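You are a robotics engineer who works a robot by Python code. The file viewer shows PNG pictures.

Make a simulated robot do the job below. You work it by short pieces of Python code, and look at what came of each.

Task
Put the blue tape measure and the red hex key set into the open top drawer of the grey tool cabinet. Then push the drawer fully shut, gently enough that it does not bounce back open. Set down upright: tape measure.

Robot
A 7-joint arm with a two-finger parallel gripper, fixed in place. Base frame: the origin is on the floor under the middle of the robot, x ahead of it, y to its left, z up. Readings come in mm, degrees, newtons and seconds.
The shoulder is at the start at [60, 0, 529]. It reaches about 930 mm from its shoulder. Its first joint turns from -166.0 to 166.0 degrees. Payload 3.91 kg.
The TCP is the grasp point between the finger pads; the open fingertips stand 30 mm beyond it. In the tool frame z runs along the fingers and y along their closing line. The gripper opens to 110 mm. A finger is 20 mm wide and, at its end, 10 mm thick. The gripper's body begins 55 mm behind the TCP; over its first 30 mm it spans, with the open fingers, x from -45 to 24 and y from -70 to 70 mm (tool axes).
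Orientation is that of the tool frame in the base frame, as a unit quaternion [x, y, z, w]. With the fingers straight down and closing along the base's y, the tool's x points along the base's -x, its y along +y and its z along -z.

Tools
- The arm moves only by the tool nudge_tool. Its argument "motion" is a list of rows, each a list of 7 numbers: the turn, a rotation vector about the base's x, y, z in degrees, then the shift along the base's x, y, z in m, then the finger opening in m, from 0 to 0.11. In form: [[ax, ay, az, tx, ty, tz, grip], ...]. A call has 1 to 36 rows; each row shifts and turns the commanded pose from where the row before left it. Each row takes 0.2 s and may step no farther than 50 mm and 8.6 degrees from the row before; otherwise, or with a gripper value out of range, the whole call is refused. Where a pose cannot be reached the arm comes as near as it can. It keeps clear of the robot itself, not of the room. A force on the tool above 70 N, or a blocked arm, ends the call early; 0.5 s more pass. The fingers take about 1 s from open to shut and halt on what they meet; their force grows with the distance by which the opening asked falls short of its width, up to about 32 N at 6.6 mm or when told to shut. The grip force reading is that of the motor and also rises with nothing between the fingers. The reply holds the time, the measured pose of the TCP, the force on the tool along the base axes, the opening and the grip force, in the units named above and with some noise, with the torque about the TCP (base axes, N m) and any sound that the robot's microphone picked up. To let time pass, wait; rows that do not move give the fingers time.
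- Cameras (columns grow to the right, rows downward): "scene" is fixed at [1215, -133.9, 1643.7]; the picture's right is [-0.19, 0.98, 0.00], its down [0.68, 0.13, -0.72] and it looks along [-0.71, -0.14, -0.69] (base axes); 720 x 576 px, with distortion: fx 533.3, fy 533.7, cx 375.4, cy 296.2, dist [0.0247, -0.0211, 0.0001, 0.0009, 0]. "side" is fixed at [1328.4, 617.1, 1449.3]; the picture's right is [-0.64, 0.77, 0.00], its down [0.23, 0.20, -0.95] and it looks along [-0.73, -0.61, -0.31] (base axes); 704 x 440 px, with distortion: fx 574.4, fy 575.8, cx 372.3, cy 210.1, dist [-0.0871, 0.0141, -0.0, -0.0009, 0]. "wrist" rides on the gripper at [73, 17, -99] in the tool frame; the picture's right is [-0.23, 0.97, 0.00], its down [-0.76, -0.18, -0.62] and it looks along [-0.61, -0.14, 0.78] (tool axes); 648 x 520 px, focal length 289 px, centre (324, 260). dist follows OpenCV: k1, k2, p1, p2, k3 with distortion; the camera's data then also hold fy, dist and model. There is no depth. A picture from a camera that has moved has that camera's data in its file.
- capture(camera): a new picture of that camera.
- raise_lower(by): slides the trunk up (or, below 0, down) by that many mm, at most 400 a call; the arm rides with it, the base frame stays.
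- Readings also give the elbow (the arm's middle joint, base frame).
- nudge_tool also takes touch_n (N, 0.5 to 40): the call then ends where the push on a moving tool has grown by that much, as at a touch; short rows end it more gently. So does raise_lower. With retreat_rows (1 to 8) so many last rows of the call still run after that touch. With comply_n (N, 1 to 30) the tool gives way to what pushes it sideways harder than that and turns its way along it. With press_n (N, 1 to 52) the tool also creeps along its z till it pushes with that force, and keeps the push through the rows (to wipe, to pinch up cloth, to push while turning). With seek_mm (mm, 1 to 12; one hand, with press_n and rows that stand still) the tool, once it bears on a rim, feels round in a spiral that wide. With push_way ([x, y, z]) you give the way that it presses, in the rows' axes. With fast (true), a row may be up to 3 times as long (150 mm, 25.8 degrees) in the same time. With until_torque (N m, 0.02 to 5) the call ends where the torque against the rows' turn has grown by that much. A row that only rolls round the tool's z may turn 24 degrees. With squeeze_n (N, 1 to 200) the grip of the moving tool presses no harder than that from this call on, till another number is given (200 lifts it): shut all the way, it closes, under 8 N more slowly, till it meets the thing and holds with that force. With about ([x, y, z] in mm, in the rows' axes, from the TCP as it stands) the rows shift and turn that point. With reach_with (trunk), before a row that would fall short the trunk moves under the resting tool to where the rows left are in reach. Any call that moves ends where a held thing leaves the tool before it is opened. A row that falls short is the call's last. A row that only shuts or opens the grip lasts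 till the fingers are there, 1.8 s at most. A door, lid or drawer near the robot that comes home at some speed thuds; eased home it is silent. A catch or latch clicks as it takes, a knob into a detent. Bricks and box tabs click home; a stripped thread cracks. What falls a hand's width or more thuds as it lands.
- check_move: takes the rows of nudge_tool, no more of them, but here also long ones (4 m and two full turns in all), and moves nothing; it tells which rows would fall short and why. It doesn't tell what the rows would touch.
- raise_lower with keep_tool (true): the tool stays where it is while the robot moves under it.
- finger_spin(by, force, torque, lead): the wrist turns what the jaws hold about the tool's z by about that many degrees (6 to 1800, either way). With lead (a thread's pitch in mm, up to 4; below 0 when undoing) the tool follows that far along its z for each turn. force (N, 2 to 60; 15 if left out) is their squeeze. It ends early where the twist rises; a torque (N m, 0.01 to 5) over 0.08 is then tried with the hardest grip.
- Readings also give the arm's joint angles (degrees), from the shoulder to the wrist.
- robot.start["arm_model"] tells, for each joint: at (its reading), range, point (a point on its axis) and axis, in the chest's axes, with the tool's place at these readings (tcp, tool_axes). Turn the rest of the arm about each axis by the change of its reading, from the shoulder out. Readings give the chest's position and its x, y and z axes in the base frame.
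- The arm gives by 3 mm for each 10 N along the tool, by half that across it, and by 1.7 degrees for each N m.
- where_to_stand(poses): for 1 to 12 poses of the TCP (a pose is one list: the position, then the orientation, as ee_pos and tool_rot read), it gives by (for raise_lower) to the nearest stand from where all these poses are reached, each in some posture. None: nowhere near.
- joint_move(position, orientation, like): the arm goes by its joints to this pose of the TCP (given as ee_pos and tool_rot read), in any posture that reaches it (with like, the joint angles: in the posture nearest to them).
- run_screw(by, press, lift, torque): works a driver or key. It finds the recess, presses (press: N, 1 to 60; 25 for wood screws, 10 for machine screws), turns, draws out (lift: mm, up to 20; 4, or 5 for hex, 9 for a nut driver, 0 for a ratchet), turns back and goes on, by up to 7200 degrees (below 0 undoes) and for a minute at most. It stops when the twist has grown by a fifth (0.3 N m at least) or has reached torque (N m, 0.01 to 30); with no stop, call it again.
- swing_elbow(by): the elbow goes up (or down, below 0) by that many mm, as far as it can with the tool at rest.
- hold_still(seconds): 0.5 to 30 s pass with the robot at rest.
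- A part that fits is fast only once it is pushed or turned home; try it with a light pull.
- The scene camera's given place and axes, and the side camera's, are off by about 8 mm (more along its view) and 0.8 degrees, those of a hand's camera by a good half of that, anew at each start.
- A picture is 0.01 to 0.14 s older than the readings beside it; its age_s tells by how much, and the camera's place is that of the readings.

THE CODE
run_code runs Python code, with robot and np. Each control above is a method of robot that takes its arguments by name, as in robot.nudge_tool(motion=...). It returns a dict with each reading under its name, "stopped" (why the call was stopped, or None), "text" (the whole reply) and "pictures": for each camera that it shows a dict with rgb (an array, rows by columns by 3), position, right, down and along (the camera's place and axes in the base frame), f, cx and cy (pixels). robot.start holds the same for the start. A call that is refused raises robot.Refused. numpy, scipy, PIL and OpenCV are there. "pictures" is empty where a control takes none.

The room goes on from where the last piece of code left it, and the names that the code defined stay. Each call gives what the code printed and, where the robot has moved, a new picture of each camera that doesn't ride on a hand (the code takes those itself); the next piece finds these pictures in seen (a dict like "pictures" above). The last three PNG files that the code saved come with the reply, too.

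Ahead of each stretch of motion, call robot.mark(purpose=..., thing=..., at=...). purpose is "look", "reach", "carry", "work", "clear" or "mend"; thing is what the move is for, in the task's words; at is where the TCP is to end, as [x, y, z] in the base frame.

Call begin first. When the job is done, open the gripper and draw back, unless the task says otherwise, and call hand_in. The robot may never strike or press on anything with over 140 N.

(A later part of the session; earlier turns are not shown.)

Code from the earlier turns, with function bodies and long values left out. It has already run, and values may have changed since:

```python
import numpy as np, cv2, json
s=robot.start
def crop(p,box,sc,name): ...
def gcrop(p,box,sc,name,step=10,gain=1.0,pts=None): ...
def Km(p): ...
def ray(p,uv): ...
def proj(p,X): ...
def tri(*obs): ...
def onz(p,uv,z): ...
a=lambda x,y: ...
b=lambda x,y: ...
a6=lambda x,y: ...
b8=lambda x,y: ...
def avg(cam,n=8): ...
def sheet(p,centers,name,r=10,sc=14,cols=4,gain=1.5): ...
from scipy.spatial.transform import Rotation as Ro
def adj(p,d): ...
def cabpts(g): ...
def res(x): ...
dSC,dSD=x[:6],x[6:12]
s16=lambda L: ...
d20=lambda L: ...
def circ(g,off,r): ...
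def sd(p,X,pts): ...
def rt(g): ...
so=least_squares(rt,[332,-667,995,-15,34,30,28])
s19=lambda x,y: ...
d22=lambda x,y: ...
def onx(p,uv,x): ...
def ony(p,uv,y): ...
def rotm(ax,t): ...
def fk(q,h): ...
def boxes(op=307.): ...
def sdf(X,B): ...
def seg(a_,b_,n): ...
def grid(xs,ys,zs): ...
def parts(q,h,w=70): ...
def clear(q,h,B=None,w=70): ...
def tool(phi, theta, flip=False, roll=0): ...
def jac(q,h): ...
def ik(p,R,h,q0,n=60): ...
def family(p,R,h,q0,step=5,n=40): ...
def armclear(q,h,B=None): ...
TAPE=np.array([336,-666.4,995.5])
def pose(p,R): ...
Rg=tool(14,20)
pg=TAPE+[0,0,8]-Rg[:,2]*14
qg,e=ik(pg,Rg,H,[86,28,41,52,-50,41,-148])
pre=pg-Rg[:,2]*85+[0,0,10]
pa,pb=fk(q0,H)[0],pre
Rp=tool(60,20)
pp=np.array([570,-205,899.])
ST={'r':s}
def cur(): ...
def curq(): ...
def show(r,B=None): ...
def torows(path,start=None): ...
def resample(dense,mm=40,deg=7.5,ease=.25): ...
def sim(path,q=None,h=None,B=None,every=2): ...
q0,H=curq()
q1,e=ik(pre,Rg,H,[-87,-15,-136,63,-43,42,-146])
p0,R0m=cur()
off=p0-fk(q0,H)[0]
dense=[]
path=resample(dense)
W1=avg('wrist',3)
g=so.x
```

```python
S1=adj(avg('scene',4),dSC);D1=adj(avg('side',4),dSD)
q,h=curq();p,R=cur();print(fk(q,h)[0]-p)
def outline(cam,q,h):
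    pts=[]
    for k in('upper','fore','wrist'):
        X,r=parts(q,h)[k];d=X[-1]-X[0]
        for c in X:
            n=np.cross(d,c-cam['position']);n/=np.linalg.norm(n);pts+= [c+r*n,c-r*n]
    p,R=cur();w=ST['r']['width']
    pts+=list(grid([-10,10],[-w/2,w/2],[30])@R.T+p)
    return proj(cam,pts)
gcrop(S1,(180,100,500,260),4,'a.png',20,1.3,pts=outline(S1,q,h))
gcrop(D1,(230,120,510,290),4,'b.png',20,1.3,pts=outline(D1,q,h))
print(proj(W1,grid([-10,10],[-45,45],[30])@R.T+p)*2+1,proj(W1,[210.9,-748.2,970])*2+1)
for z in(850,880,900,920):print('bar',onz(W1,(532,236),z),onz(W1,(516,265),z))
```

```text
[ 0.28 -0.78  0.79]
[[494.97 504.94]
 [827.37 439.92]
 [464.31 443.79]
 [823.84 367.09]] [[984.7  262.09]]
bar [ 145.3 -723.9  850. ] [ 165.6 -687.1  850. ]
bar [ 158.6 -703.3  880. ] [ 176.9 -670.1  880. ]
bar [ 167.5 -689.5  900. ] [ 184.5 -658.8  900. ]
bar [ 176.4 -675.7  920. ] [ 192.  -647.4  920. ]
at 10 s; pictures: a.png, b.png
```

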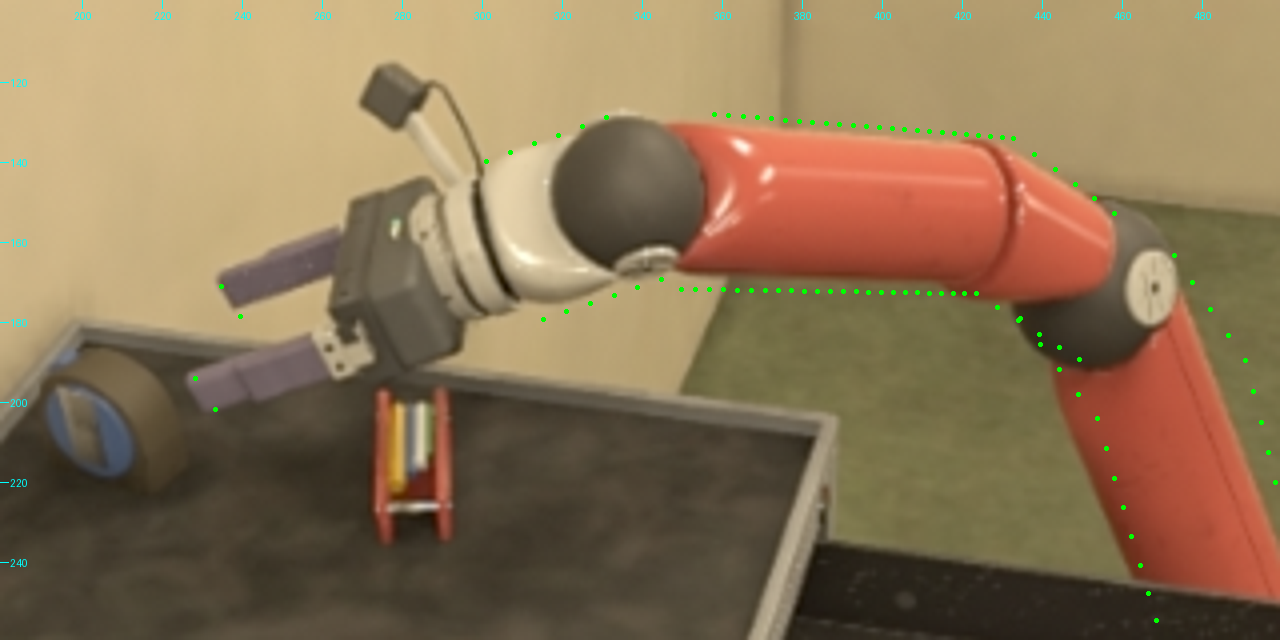

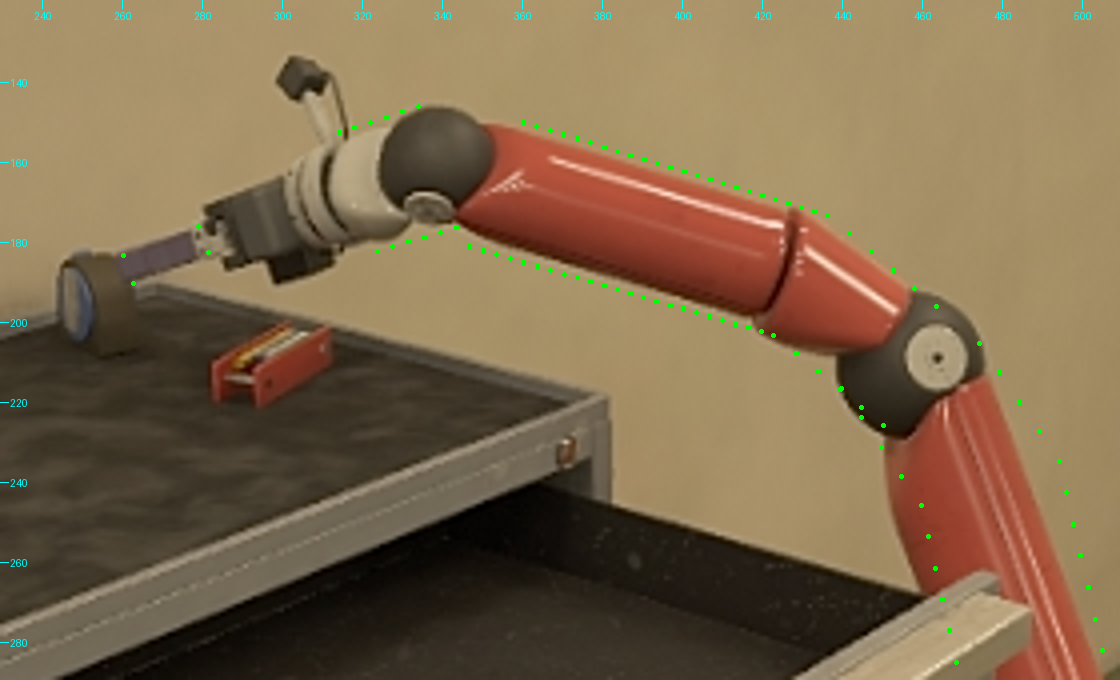

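```python
def line(*wps,n=40):
    out=[]
    for A_,B_ in zip(wps,wps[1:]):
        rv=Ro.from_matrix(B_[1]@A_[1].T).as_rotvec()
        for f in np.linspace(0,1,n)[(1 if out else 0):]:
            out.append((A_[0]+f*(B_[0]-A_[0]),Ro.from_rotvec(f*rv).as_matrix()@A_[1],A_[2]+f*(B_[2]-A_[2])))
    return out
TAPE=np.array([337.3,-664.8,994.5])
Rg=tool(14,20);pg=TAPE+[0,0,8]-Rg[:,2]*10
path=resample(line((*cur(),90),(pg,Rg,90)),mm=16)
qe=sim(path);print(clear(qe,H))
if armclear(qe,H)>13:
    robot.mark(purpose='reach',thing='blue tape measure',at=[float(v) for v in pg])
    show(robot.nudge_tool(motion=torows(path)))
    W2=avg('wrist',2);gcrop(W2,(0,0,648,520),2,'a.png',40,1.3)
    S1=adj(avg('scene',3),dSC);D1=adj(avg('side',3),dSD)
    gcrop(S1,(170,110,490,270),4,'b.png',20,1.3);gcrop(D1,(220,120,500,290),4,'c.png',20,1.3)
```

```text
0 [ 314. -581. 1045.] [ -73.  -24. -106.   63.  -65.   50. -138.] err 0.0 elb [  48. -166.  973.] body 61.2 fore 65.4
2 [ 320. -603. 1034.] [ -77.  -27. -109.   60.  -68.   50. -138.] err 0.0 elb [  55. -186.  963.] body 49.5 fore 52.2
4 [ 328. -629. 1020.] [ -82.  -31. -112.   56.  -71.   50. -139.] err 0.0 elb [  66. -209.  949.] fore 35.4 fore 35.4
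6 [ 334. -651. 1008.] [ -85.  -34. -113.   52.  -73.   50. -140.] err 0.0 elb [  77. -227.  935.] fore 20.2 fore 20.2
7 [ 335. -656. 1006.] [ -86.  -35. -114.   51.  -74.   50. -140.] err 0.0 elb [  79. -231.  932.] fore 17.0 fore 17.0
{'upper': 95.6, 'elbow': 91.6, 'fore': 16.8, 'wrist': 51.5, 'flange': 43.0, 'body': 21.1, 'cam': 125.1, 'fing': 25.0}
time_s: 12.2
ee_pos: [335.6, -655.4, 1006.3]
tool_rot: [0.646, -0.502, 0.451, 0.357]
force: [-1.0, 0.2, 0.6]
torque: [0.03, -0.02, -0.01]
width: 90.1
gripper_force: 0.0
joint angles: [-86.1, -35.3, -113.1, 51.1, -74.5, 50.3, -140.2]
elbow: [77.6, -229.4, 930.0]
joints allow a turn about the tool's z of: [320.0, -30.0]
trunk travel left (down, up): [-190.0, 0.0]
chest position: [0.3, -0.8, 635.0]
chest axes: [[1.0, 0.0, -0.0005], [0.0, 1.0, 0.0019], [0.0005, -0.0019, 1.0]]
stopped: None
{'upper': 94.9, 'elbow': 90.9, 'fore': 17.1, 'wrist': 53.3, 'flange': 44.8, 'body': 22.9, 'cam': 127.1, 'fing': 26.7}
at 12 s; pictures: scene, side, a.png, b.png, c.png
```

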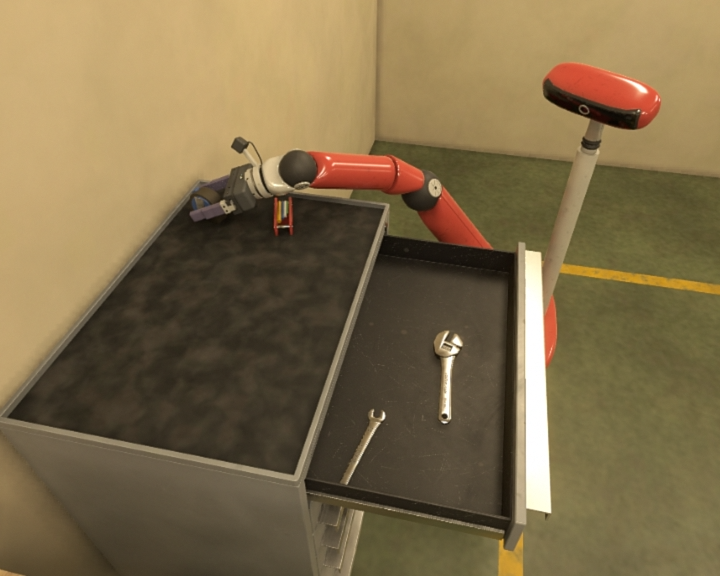

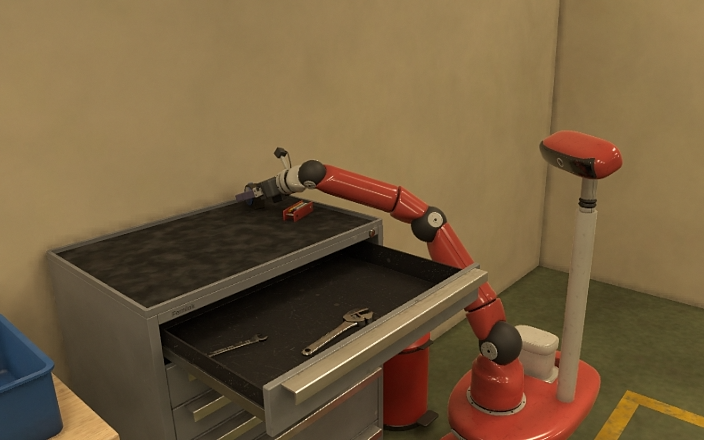

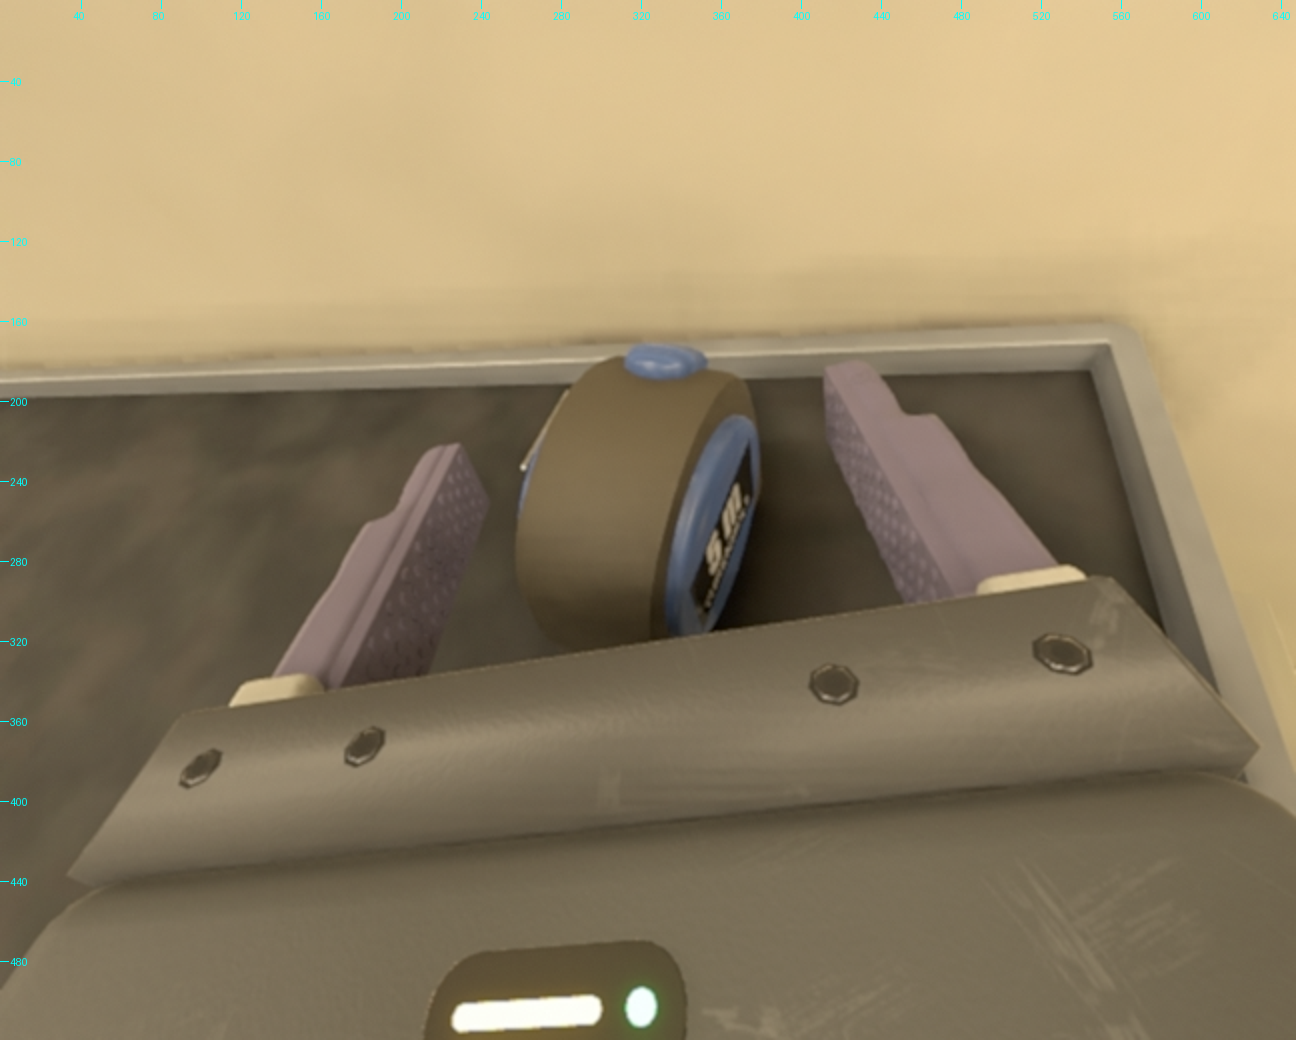

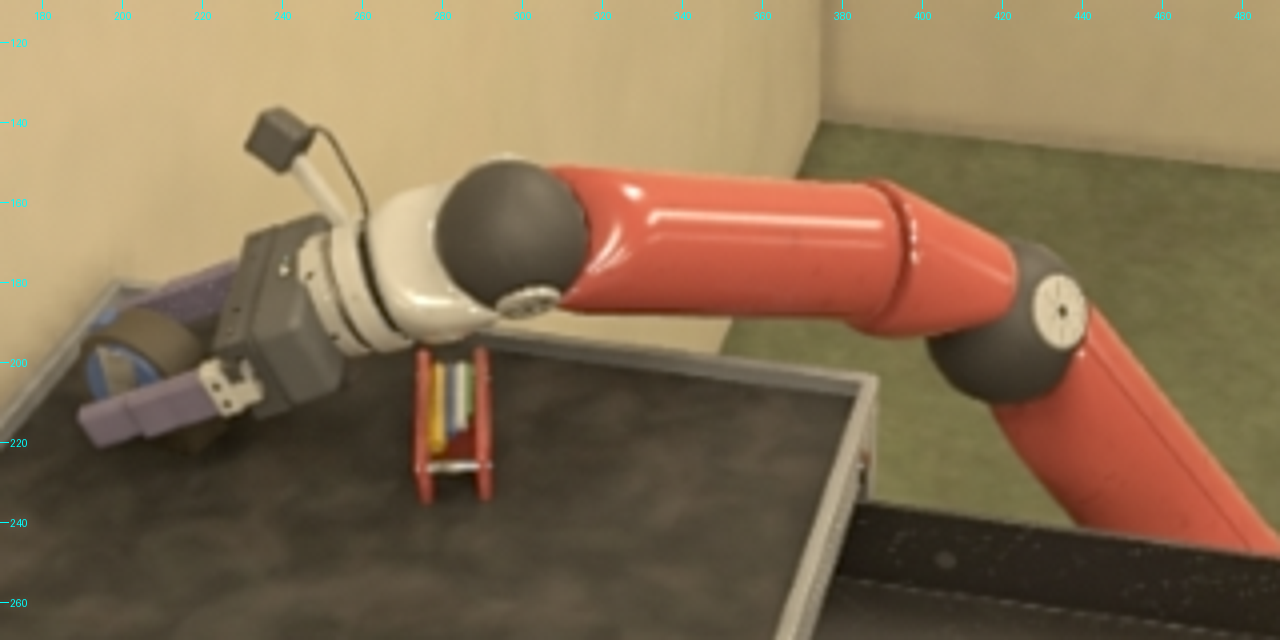

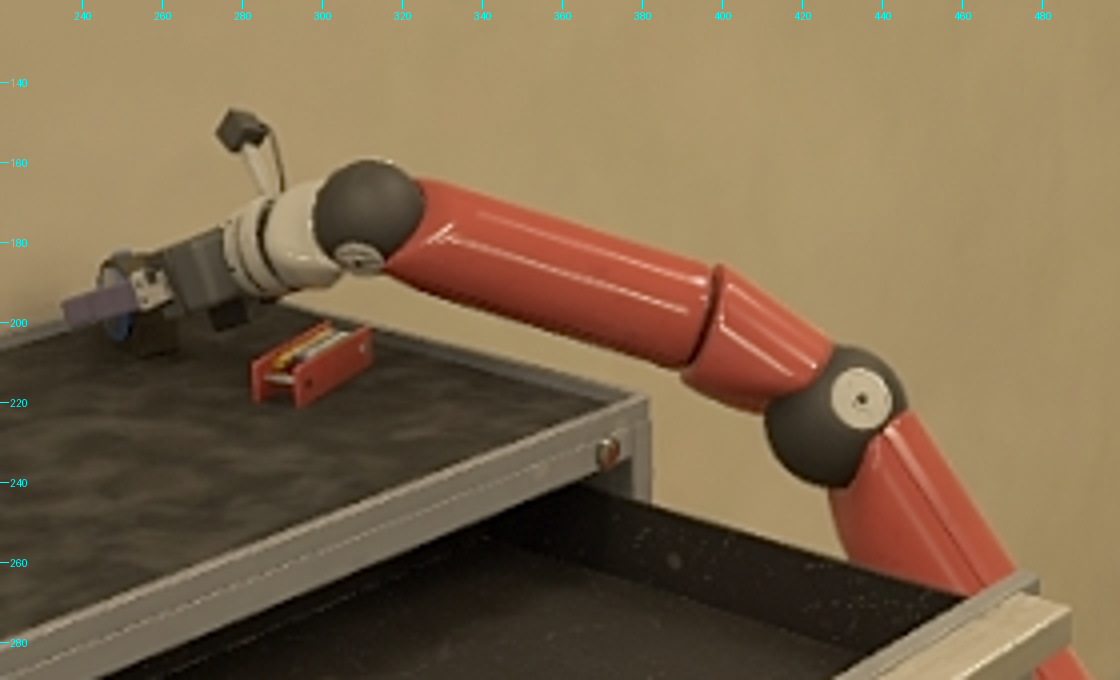

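```python
rows=[[0,0,0,0,0,0,w/1000] for w in(70,62,57,52,47,42,37,32,0,0)]
show(robot.nudge_tool(motion=rows));rg=ST['r']
W3=avg('wrist',2);gcrop(W3,(160,120,480,380),4,'a.png',20,1.3)
S1=adj(avg('scene',3),dSC);D1=adj(avg('side',3),dSD)
gcrop(S1,(175,160,275,240),10,'b.png',10,1.5);gcrop(D1,(220,160,300,225),12,'c.png',10,1.5)
```

```text
time_s: 15.3
ee_pos: [336.0, -655.7, 1006.3]
tool_rot: [0.644, -0.505, 0.453, 0.354]
force: [-0.2, -0.4, 0.3]
mean force: [-0.03, -0.03, 0.11]
torque: [0.01, 0.0, -0.01]
width: 31.9
gripper_force: 31.7
joint angles: [-86.2, -35.4, -113.1, 51.0, -74.6, 50.2, -139.8]
elbow: [78.7, -227.1, 933.7]
joints allow a turn about the tool's z of: [320.0, -30.0]
trunk travel left (down, up): [-190.0, 0.0]
chest position: [0.3, -0.9, 635.0]
chest axes: [[1.0, 0.0, -0.0005], [0.0, 1.0, 0.002], [0.0005, -0.002, 1.0]]
stopped: None
{'upper': 94.3, 'elbow': 90.3, 'fore': 16.5, 'wrist': 53.0, 'flange': 44.5, 'body': 22.9, 'cam': 126.8, 'fing': 27.0}
at 15 s; pictures: scene, side, a.png, b.png, c.png
```

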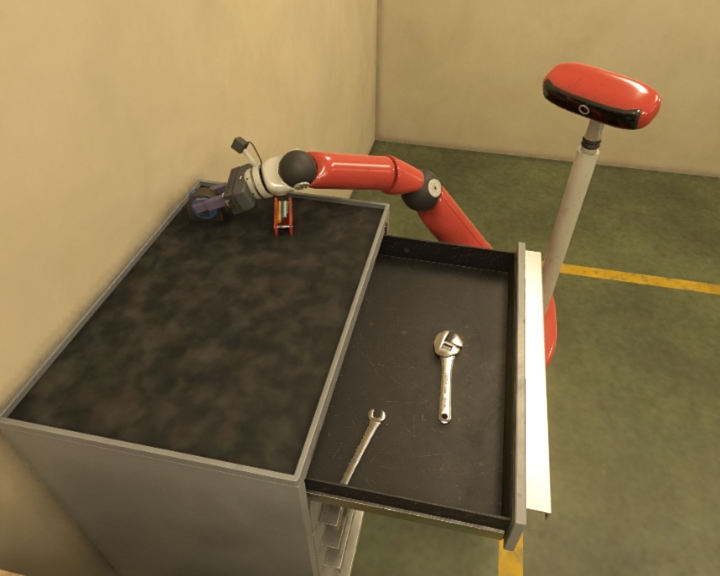

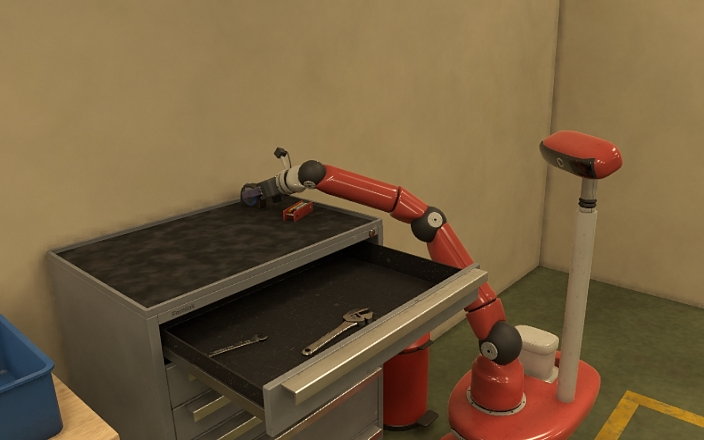

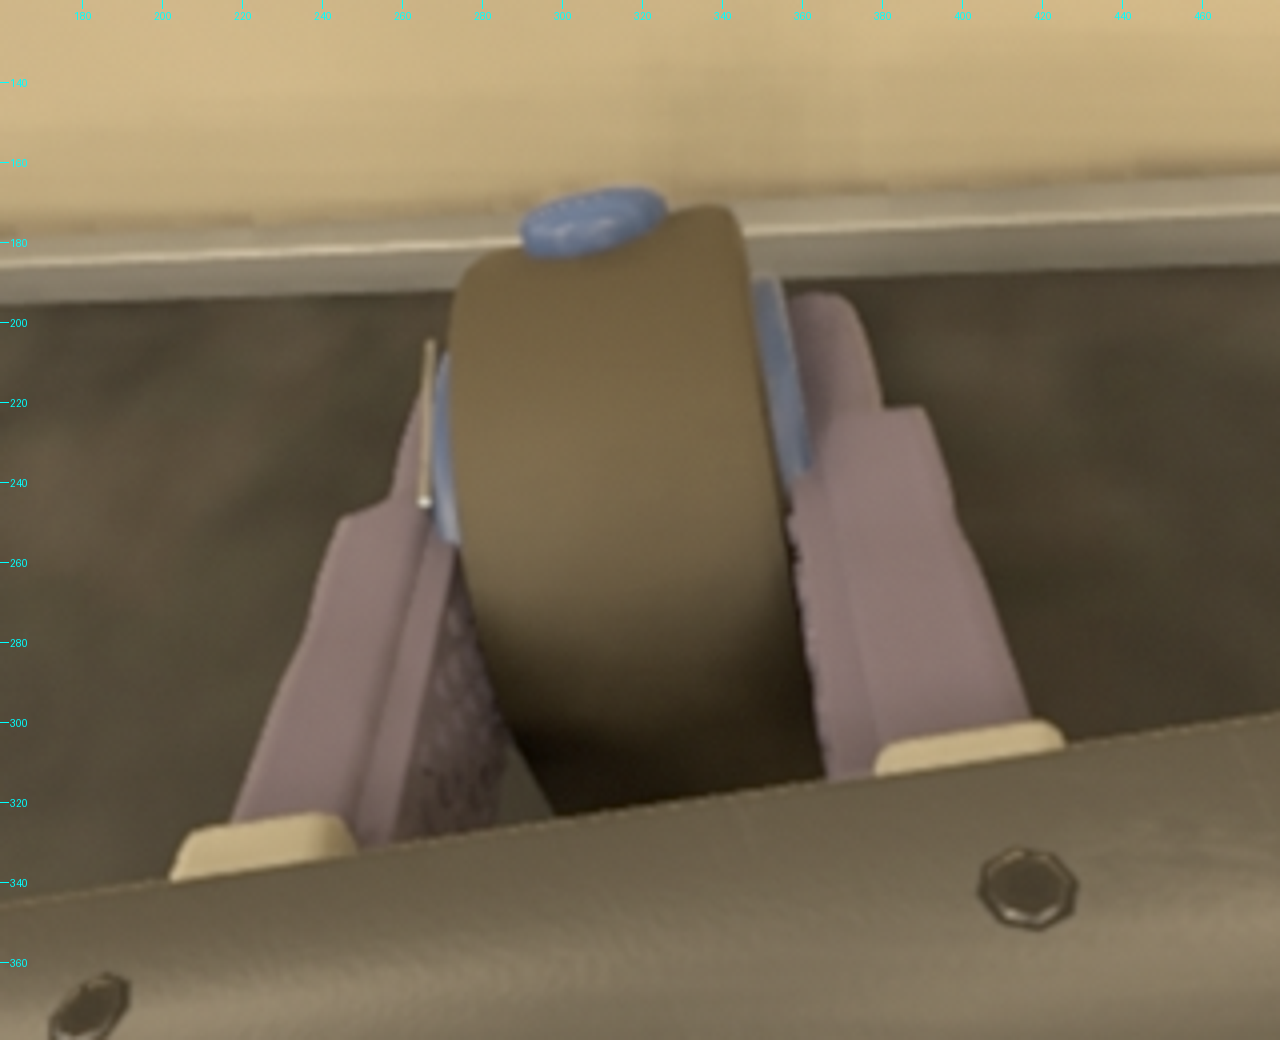

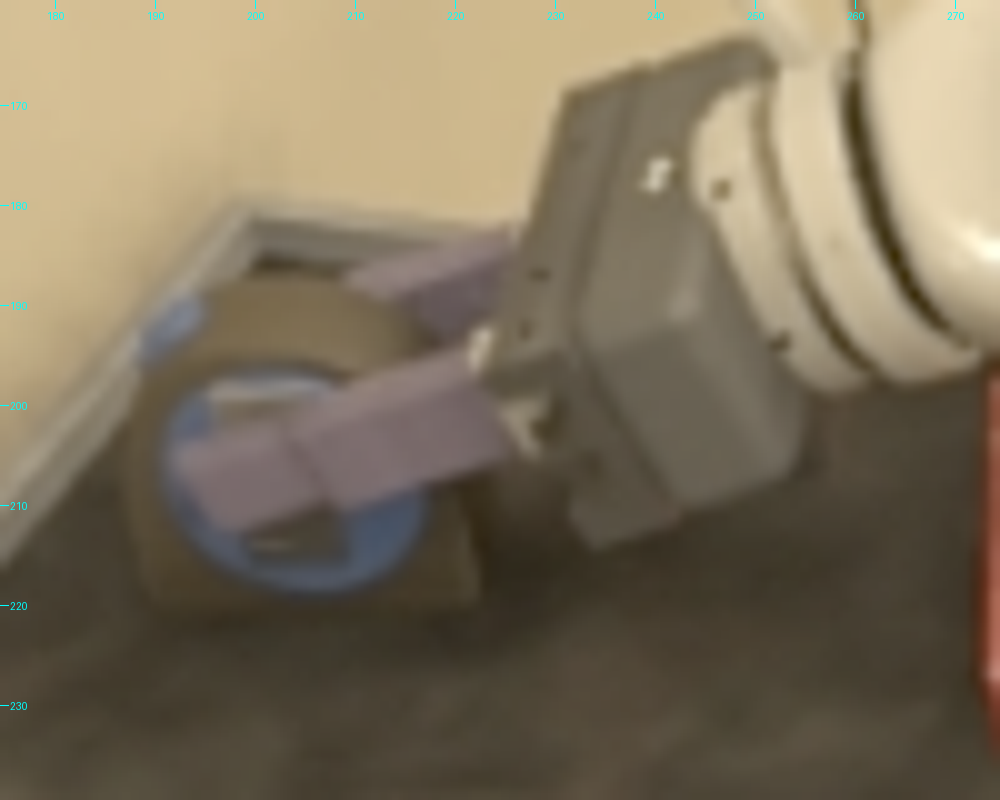

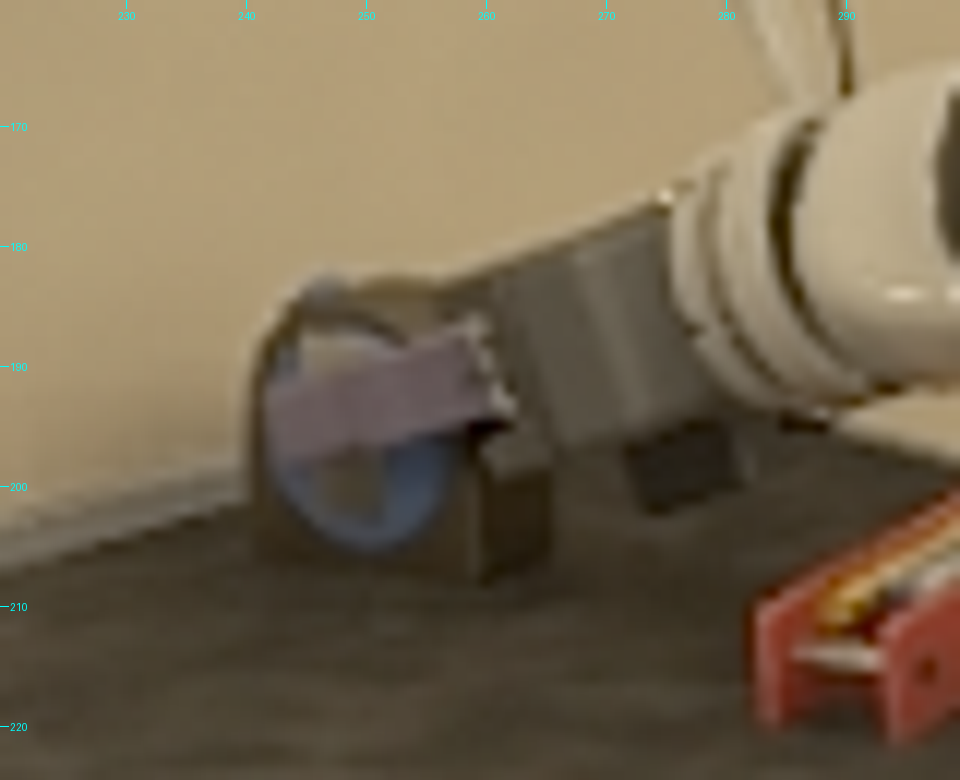

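```python
from scipy.interpolate import PchipInterpolator
def angs(R):
    z=R[:,2];phi=np.degrees(np.arctan2(z[0],-z[1]));t=np.degrees(np.arcsin(-z[2]));M=tool(phi,t).T@R
    return phi,t,np.degrees(np.arctan2(M[1,0],M[0,0]))
def spline(wps,n=240):
    # rows: x,y,z,phi,theta,roll,grip
    Wp=np.array(wps,float);d=np.r_[0,np.cumsum(np.linalg.norm(np.diff(Wp[:,:3],axis=0),axis=1)+1e-3)]
    V=PchipInterpolator(d,Wp)(np.linspace(0,d[-1],n))
    return [(v[:3],tool(v[3],v[4],roll=v[5]),float(np.clip(v[6],0,110))) for v in V]
def here(g): p,R=cur();return [*p,*angs(R),g]
print(here(0))
_,tg,rl=angs(cur()[1])
path=resample(spline([here(0),[336,-648,1032,14,tg,rl,0],[355,-595,1070,18,tg,rl,0],[450,-420,1072,33,tg,rl,0],[545,-250,1050,50,tg,rl,0],[570,-205,985,55,tg,rl,0],[570,-205,912,55,tg,rl,0]]),mm=36)
B=boxes();B['hex']=([255,-542,960],[372,-468,990]);B['wrench']=([465,-150,850],[690,-86,868])
qe=sim(path,B=B,every=1)
pG,RG=cur();u=np.array([RG[0,2],RG[1,2],0]);u/=np.linalg.norm(u);v=np.cross([0,0,1],u)
tp=np.array([a_*u+b_*v+[0,0,-47] for a_ in(-26,10,46) for b_ in(-18,18)])@RG
print([int(sdf(tp@R.T+p,B).min()) for p,R,g in path])
print(robot.check_move(motion=torows(path))['text'])
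```

```text
[np.float64(336.0), np.float64(-655.7), np.float64(1006.3), np.float64(13.89172885517674), np.float64(19.824426367433354), np.float64(0.09608105313243892), 0]
0 [ 336. -653. 1018.] [ -87.  -36. -113.   48.  -74.   52. -142.] err 0.0 elb [  85. -233.  931.] body 18.5 fore 20.0
1 [ 337. -644. 1039.] [ -89.  -35. -112.   44.  -73.   54. -145.] err 0.0 elb [  93. -230.  932.] fore 27.1 fore 27.1
2 [ 345. -619. 1061.] [ -90.  -34. -110.   43.  -71.   57. -147.] err 0.0 elb [  96. -219.  940.] fore 37.1 fore 37.1
3 [ 357. -589. 1070.] [ -87.  -30. -108.   48.  -69.   56. -146.] err 0.0 elb [  86. -202.  952.] fore 48.4 fore 48.4
4 [ 372. -558. 1071.] [ -83.  -27. -105.   54.  -67.   55. -144.] err 0.0 elb [  76. -183.  964.] body 57.1 fore 58.2
5 [ 388. -528. 1071.] [ -80.  -24. -103.   59.  -65.   53. -142.] err 0.0 elb [  70. -166.  973.] body 57.6 fore 67.4
6 [ 405. -498. 1072.] [ -78.  -22. -100.   63.  -62.   52. -141.] err 0.0 elb [  67. -150.  981.] body 62.1 fore 77.7
7 [ 422. -469. 1072.] [ -76.  -19.  -97.   66.  -60.   51. -140.] err 0.0 elb [  65. -135.  987.] body 76.5 fore 89.0
8 [ 439. -439. 1072.] [ -74.  -17.  -94.   68.  -58.   50. -140.] err 0.0 elb [  65. -121.  992.] body 87.3 fore 101.8
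9 [ 456. -409. 1072.] [ -72.  -15.  -91.   70.  -57.   49. -139.] err 0.0 elb [  66. -108.  996.] body 87.2 fore 115.5
10 [ 473. -379. 1071.] [ -70.  -14.  -88.   72.  -55.   48. -139.] err 0.0 elb [ 66. -96. 999.] body 78.7 fore 128.6
11 [ 489. -349. 1069.] [ -68.  -12.  -84.   74.  -53.   48. -139.] err 0.0 elb [  68.  -86. 1002.] body 74.8 fore 133.3
12 [ 506. -319. 1065.] [ -67.  -11.  -81.   76.  -53.   47. -138.] err 0.0 elb [  69.  -78. 1004.] body 71.8 fore 131.5
13 [ 523. -290. 1060.] [ -67.  -10.  -78.   77.  -52.   46. -137.] err 0.0 elb [  71.  -71. 1005.] fing 70.6 fore 128.9
14 [ 539. -260. 1053.] [ -67.  -10.  -76.   79.  -52.   45. -136.] err 0.0 elb [  74.  -65. 1006.] fing 63.9 fore 125.4
15 [ 554. -234. 1039.] [ -66.   -9.  -73.   82.  -53.   42. -134.] err 0.0 elb [  75.  -59. 1007.] fing 59.3 fore 119.2
16 [ 565. -214. 1013.] [ -63.   -9.  -69.   87.  -56.   39. -129.] err 0.0 elb [  73.  -56. 1007.] fing 58.0 fore 108.1
17 [ 570. -205.  981.] [ -60.   -9.  -65.   93.  -61.   35. -122.] err 0.0 elb [  69.  -55. 1008.] fing 59.0 fore 93.1
18 [ 570. -205.  947.] [ -56.   -9.  -63.   99.  -67.   32. -114.] err 0.0 elb [  67.  -52. 1008.] body 55.1 fore 75.1
19 [ 570. -205.  924.] [ -54.   -8.  -62.  103.  -72.   29. -108.] err 0.0 elb [  68.  -48. 1009.] body 32.1 fore 62.5
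20 [ 570. -205.  912.] [ -53.   -7.  -61.  104.  -74.   28. -105.] err 0.0 elb [  69.  -45. 1009.] body 20.4 fore 56.2
[9, 30, 53, 37, 33, 34, 35, 43, 63, 63, 62, 54, 48, 43, 36, 26, 35, 44, 40, 24, 13]
every row is in reach
at 15 s; pictures: scene, side
```

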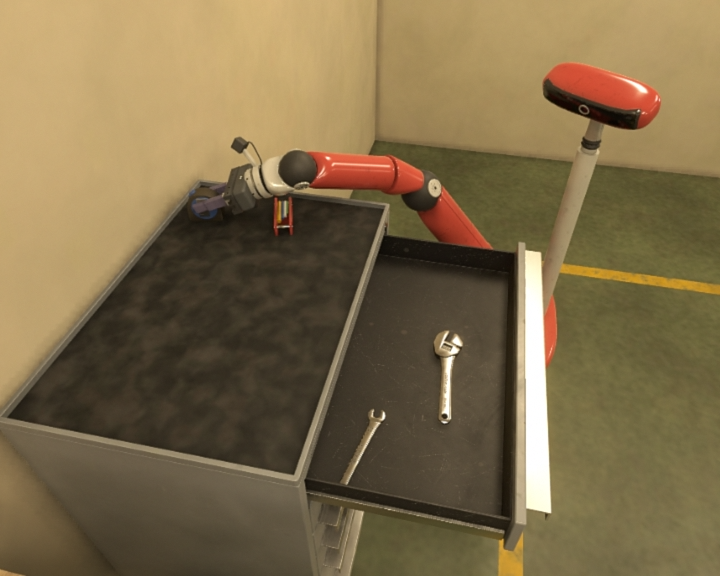

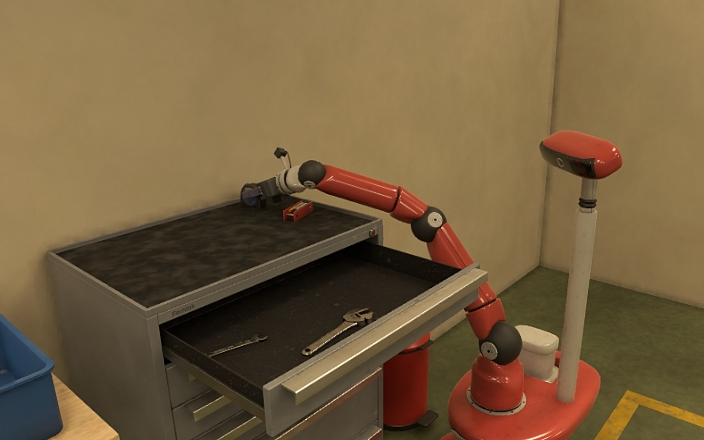

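```python
path=resample(spline([here(0),[336,-648,1032,14,tg,rl,0],[355,-595,1070,18,tg,rl,0],[455,-420,1072,36,tg,rl,0],[552,-252,1052,57,tg,rl,0],[582,-210,985,63,tg,rl,0],[582,-210,911,63,tg,rl,0]]),mm=36)
print([int(sdf(tp@R.T+p,B).min()) for p,R,g in path])
ck=robot.check_move(motion=torows(path))['text'];print(ck)
if ck.startswith('every'):
    robot.mark(purpose='carry',thing='blue tape measure',at=[582,-210,897])
    show(robot.nudge_tool(motion=torows(path)),B)
    print(here(0))
    W4=avg('wrist',2);gcrop(W4,(0,0,648,520),2,'a.png',40,1.3)
    S1=adj(avg('scene',3),dSC);D1=adj(avg('side',3),dSD)
    gcrop(S1,(340,270,480,410),7,'b.png',10,1.5);gcrop(D1,(260,240,390,360),8,'c.png',10,1.5)
```

```text
[9, 30, 52, 36, 33, 34, 35, 44, 63, 63, 62, 55, 48, 44, 37, 28, 35, 44, 44, 23, 12]
every row is in reach
time_s: 20.6
ee_pos: [581.9, -210.6, 911.5]
tool_rot: [0.796, -0.192, 0.558, 0.138]
force: [-0.4, 0.7, -3.1]
torque: [0.01, 0.01, 0.03]
width: 31.8
gripper_force: 31.7
joint angles: [-56.2, -7.2, -69.2, 103.1, -63.3, 18.0, -119.7]
elbow: [70.6, -46.3, 1009.9]
joints allow a turn about the tool's z of: [310.0, -60.0]
trunk travel left (down, up): [-190.0, 0.0]
chest position: [0.5, 0.1, 633.9]
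chest axes: [[1.0, 0.0, -0.0014], [0.0, 1.0, -0.0002], [0.0014, 0.0002, 1.0]]
stopped: None
{'upper': 135.1, 'elbow': 134.1, 'fore': 55.6, 'wrist': 50.4, 'flange': 43.3, 'body': 25.1, 'cam': 84.8, 'fing': 39.9}
[np.float64(581.9), np.float64(-210.6), np.float64(911.5), np.float64(62.547756427827906), np.float64(19.862879151933228), np.float64(-0.33013877073761616), 0]
at 21 s; pictures: scene, side, a.png, b.png, c.png
```

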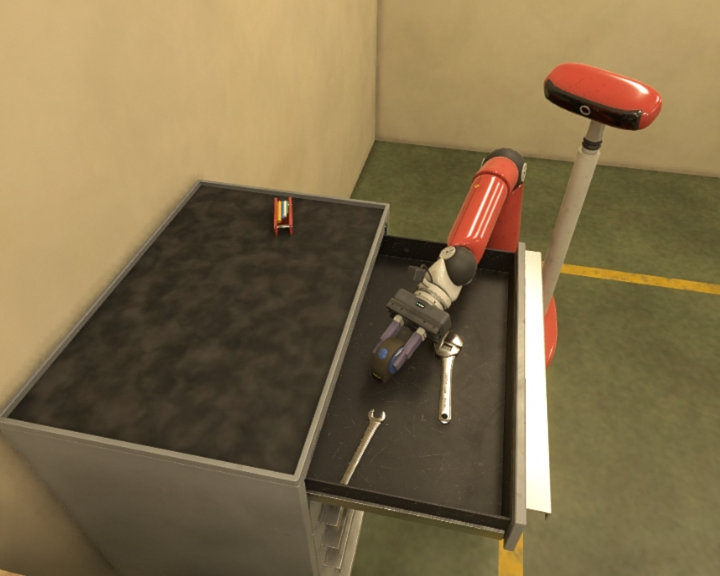

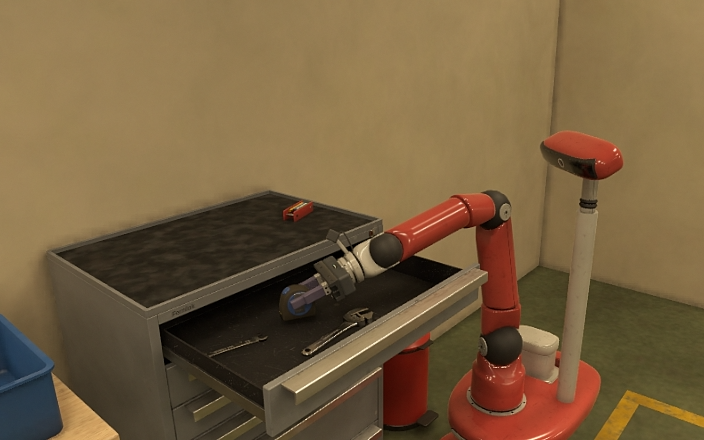

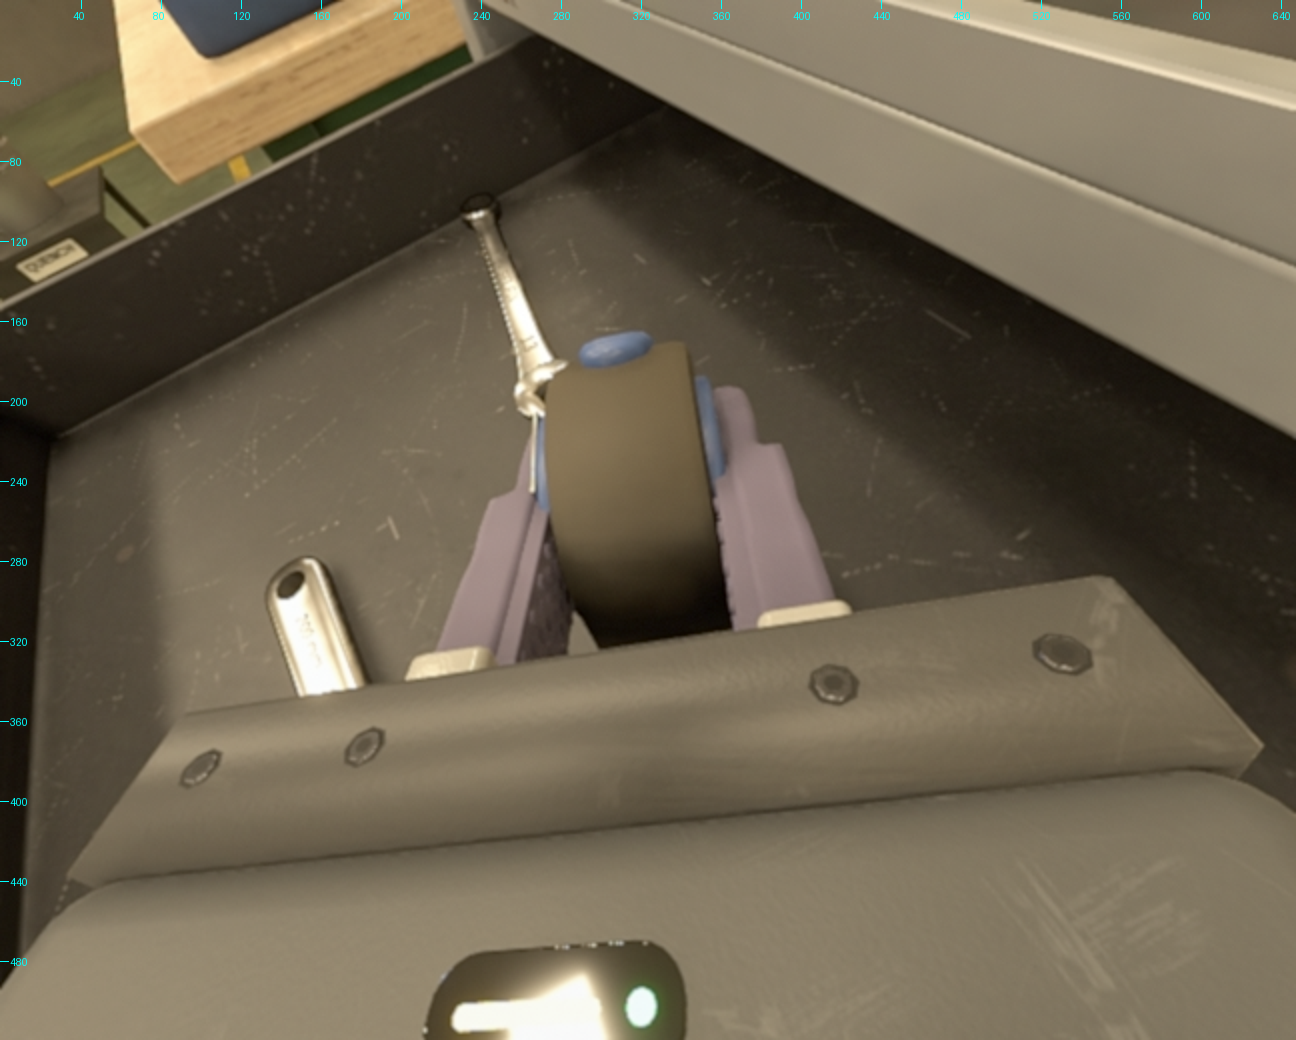

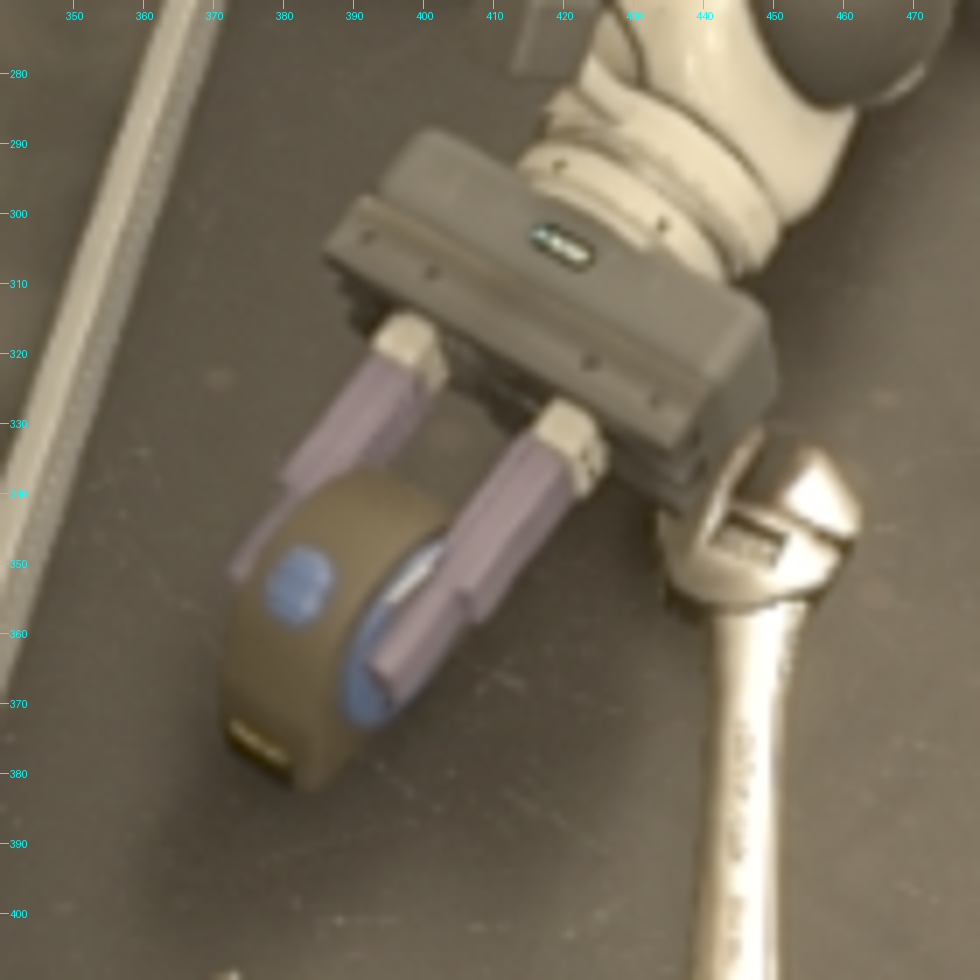

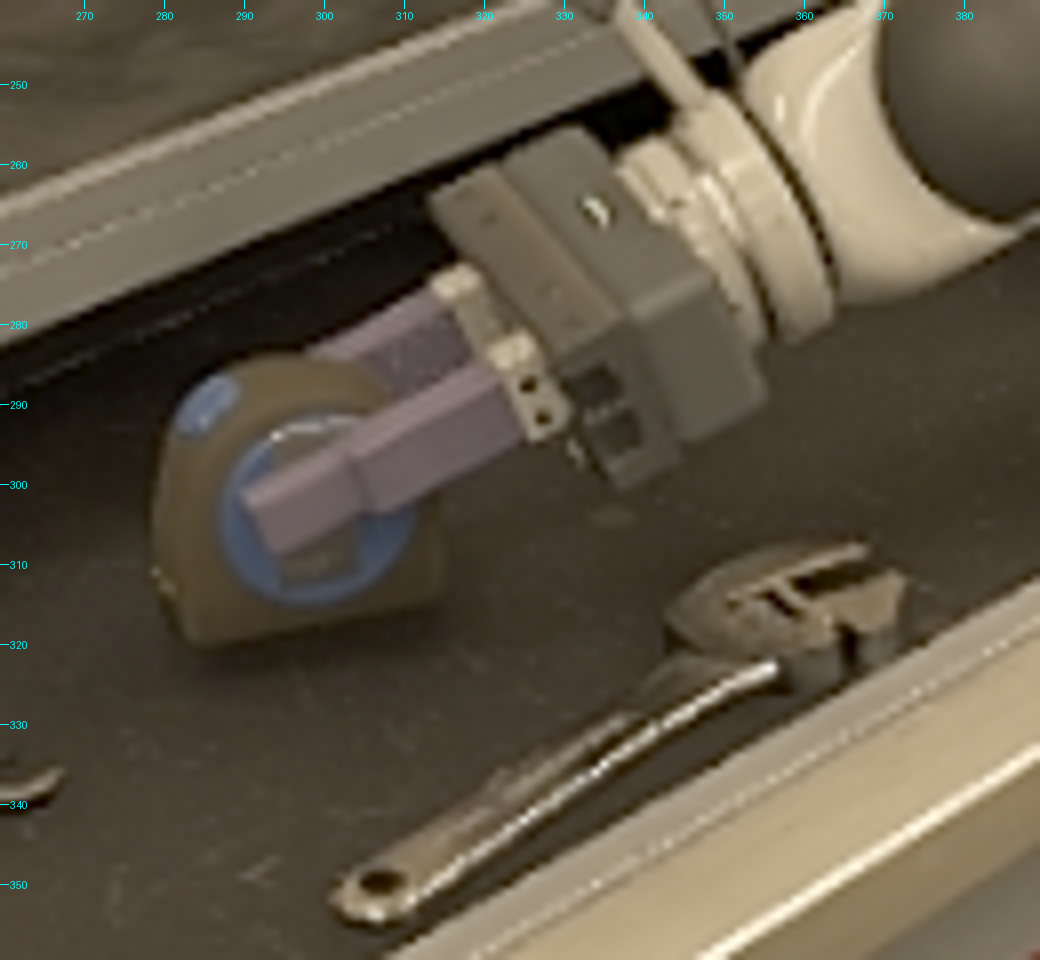

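```python
rows=[[0,0,0,0,0,-.004,0]]*2+[[0,0,0,0,0,-.0015,0]]*9
show(robot.nudge_tool(motion=rows,touch_n=3.0),B);print(here(0))
D1=adj(avg('side',3),dSD);gcrop(D1,(260,240,390,360),8,'c.png',10,1.5)
```

```text
time_s: 22.6
ee_pos: [582.0, -210.9, 898.5]
tool_rot: [0.796, -0.192, 0.557, 0.137]
force: [-0.5, 0.2, -0.7]
torque: [0.07, -0.02, -0.01]
width: 31.8
gripper_force: 31.9
joint angles: [-53.2, -6.0, -67.5, 105.2, -66.8, 15.5, -115.1]
elbow: [74.5, -42.1, 1007.8]
joints allow a turn about the tool's z of: [300.0, -60.0]
trunk travel left (down, up): [-190.0, 0.0]
chest position: [0.3, 0.2, 633.9]
chest axes: [[1.0, 0.0, -0.0011], [0.0, 1.0, -0.0003], [0.0011, 0.0003, 1.0]]
stopped in row 7: the force on the tool changed by as much as was asked; the commanded pose now lies on the row's line, as far along as the tool got
stopped: stopped in row 7: the force on the tool changed by as much as was asked; the commanded pose now lies on the row's line, as far along as the tool got
{'upper': 132.4, 'elbow': 130.5, 'fore': 48.6, 'wrist': 36.9, 'flange': 30.3, 'body': 14.7, 'cam': 80.1, 'fing': 26.6}
[np.float64(582.0), np.float64(-210.9), np.float64(898.5), np.float64(62.62074198607098), np.float64(19.97642700246043), np.float64(-0.2571532124945367), 0]
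at 23 s; pictures: scene, side, c.png
```

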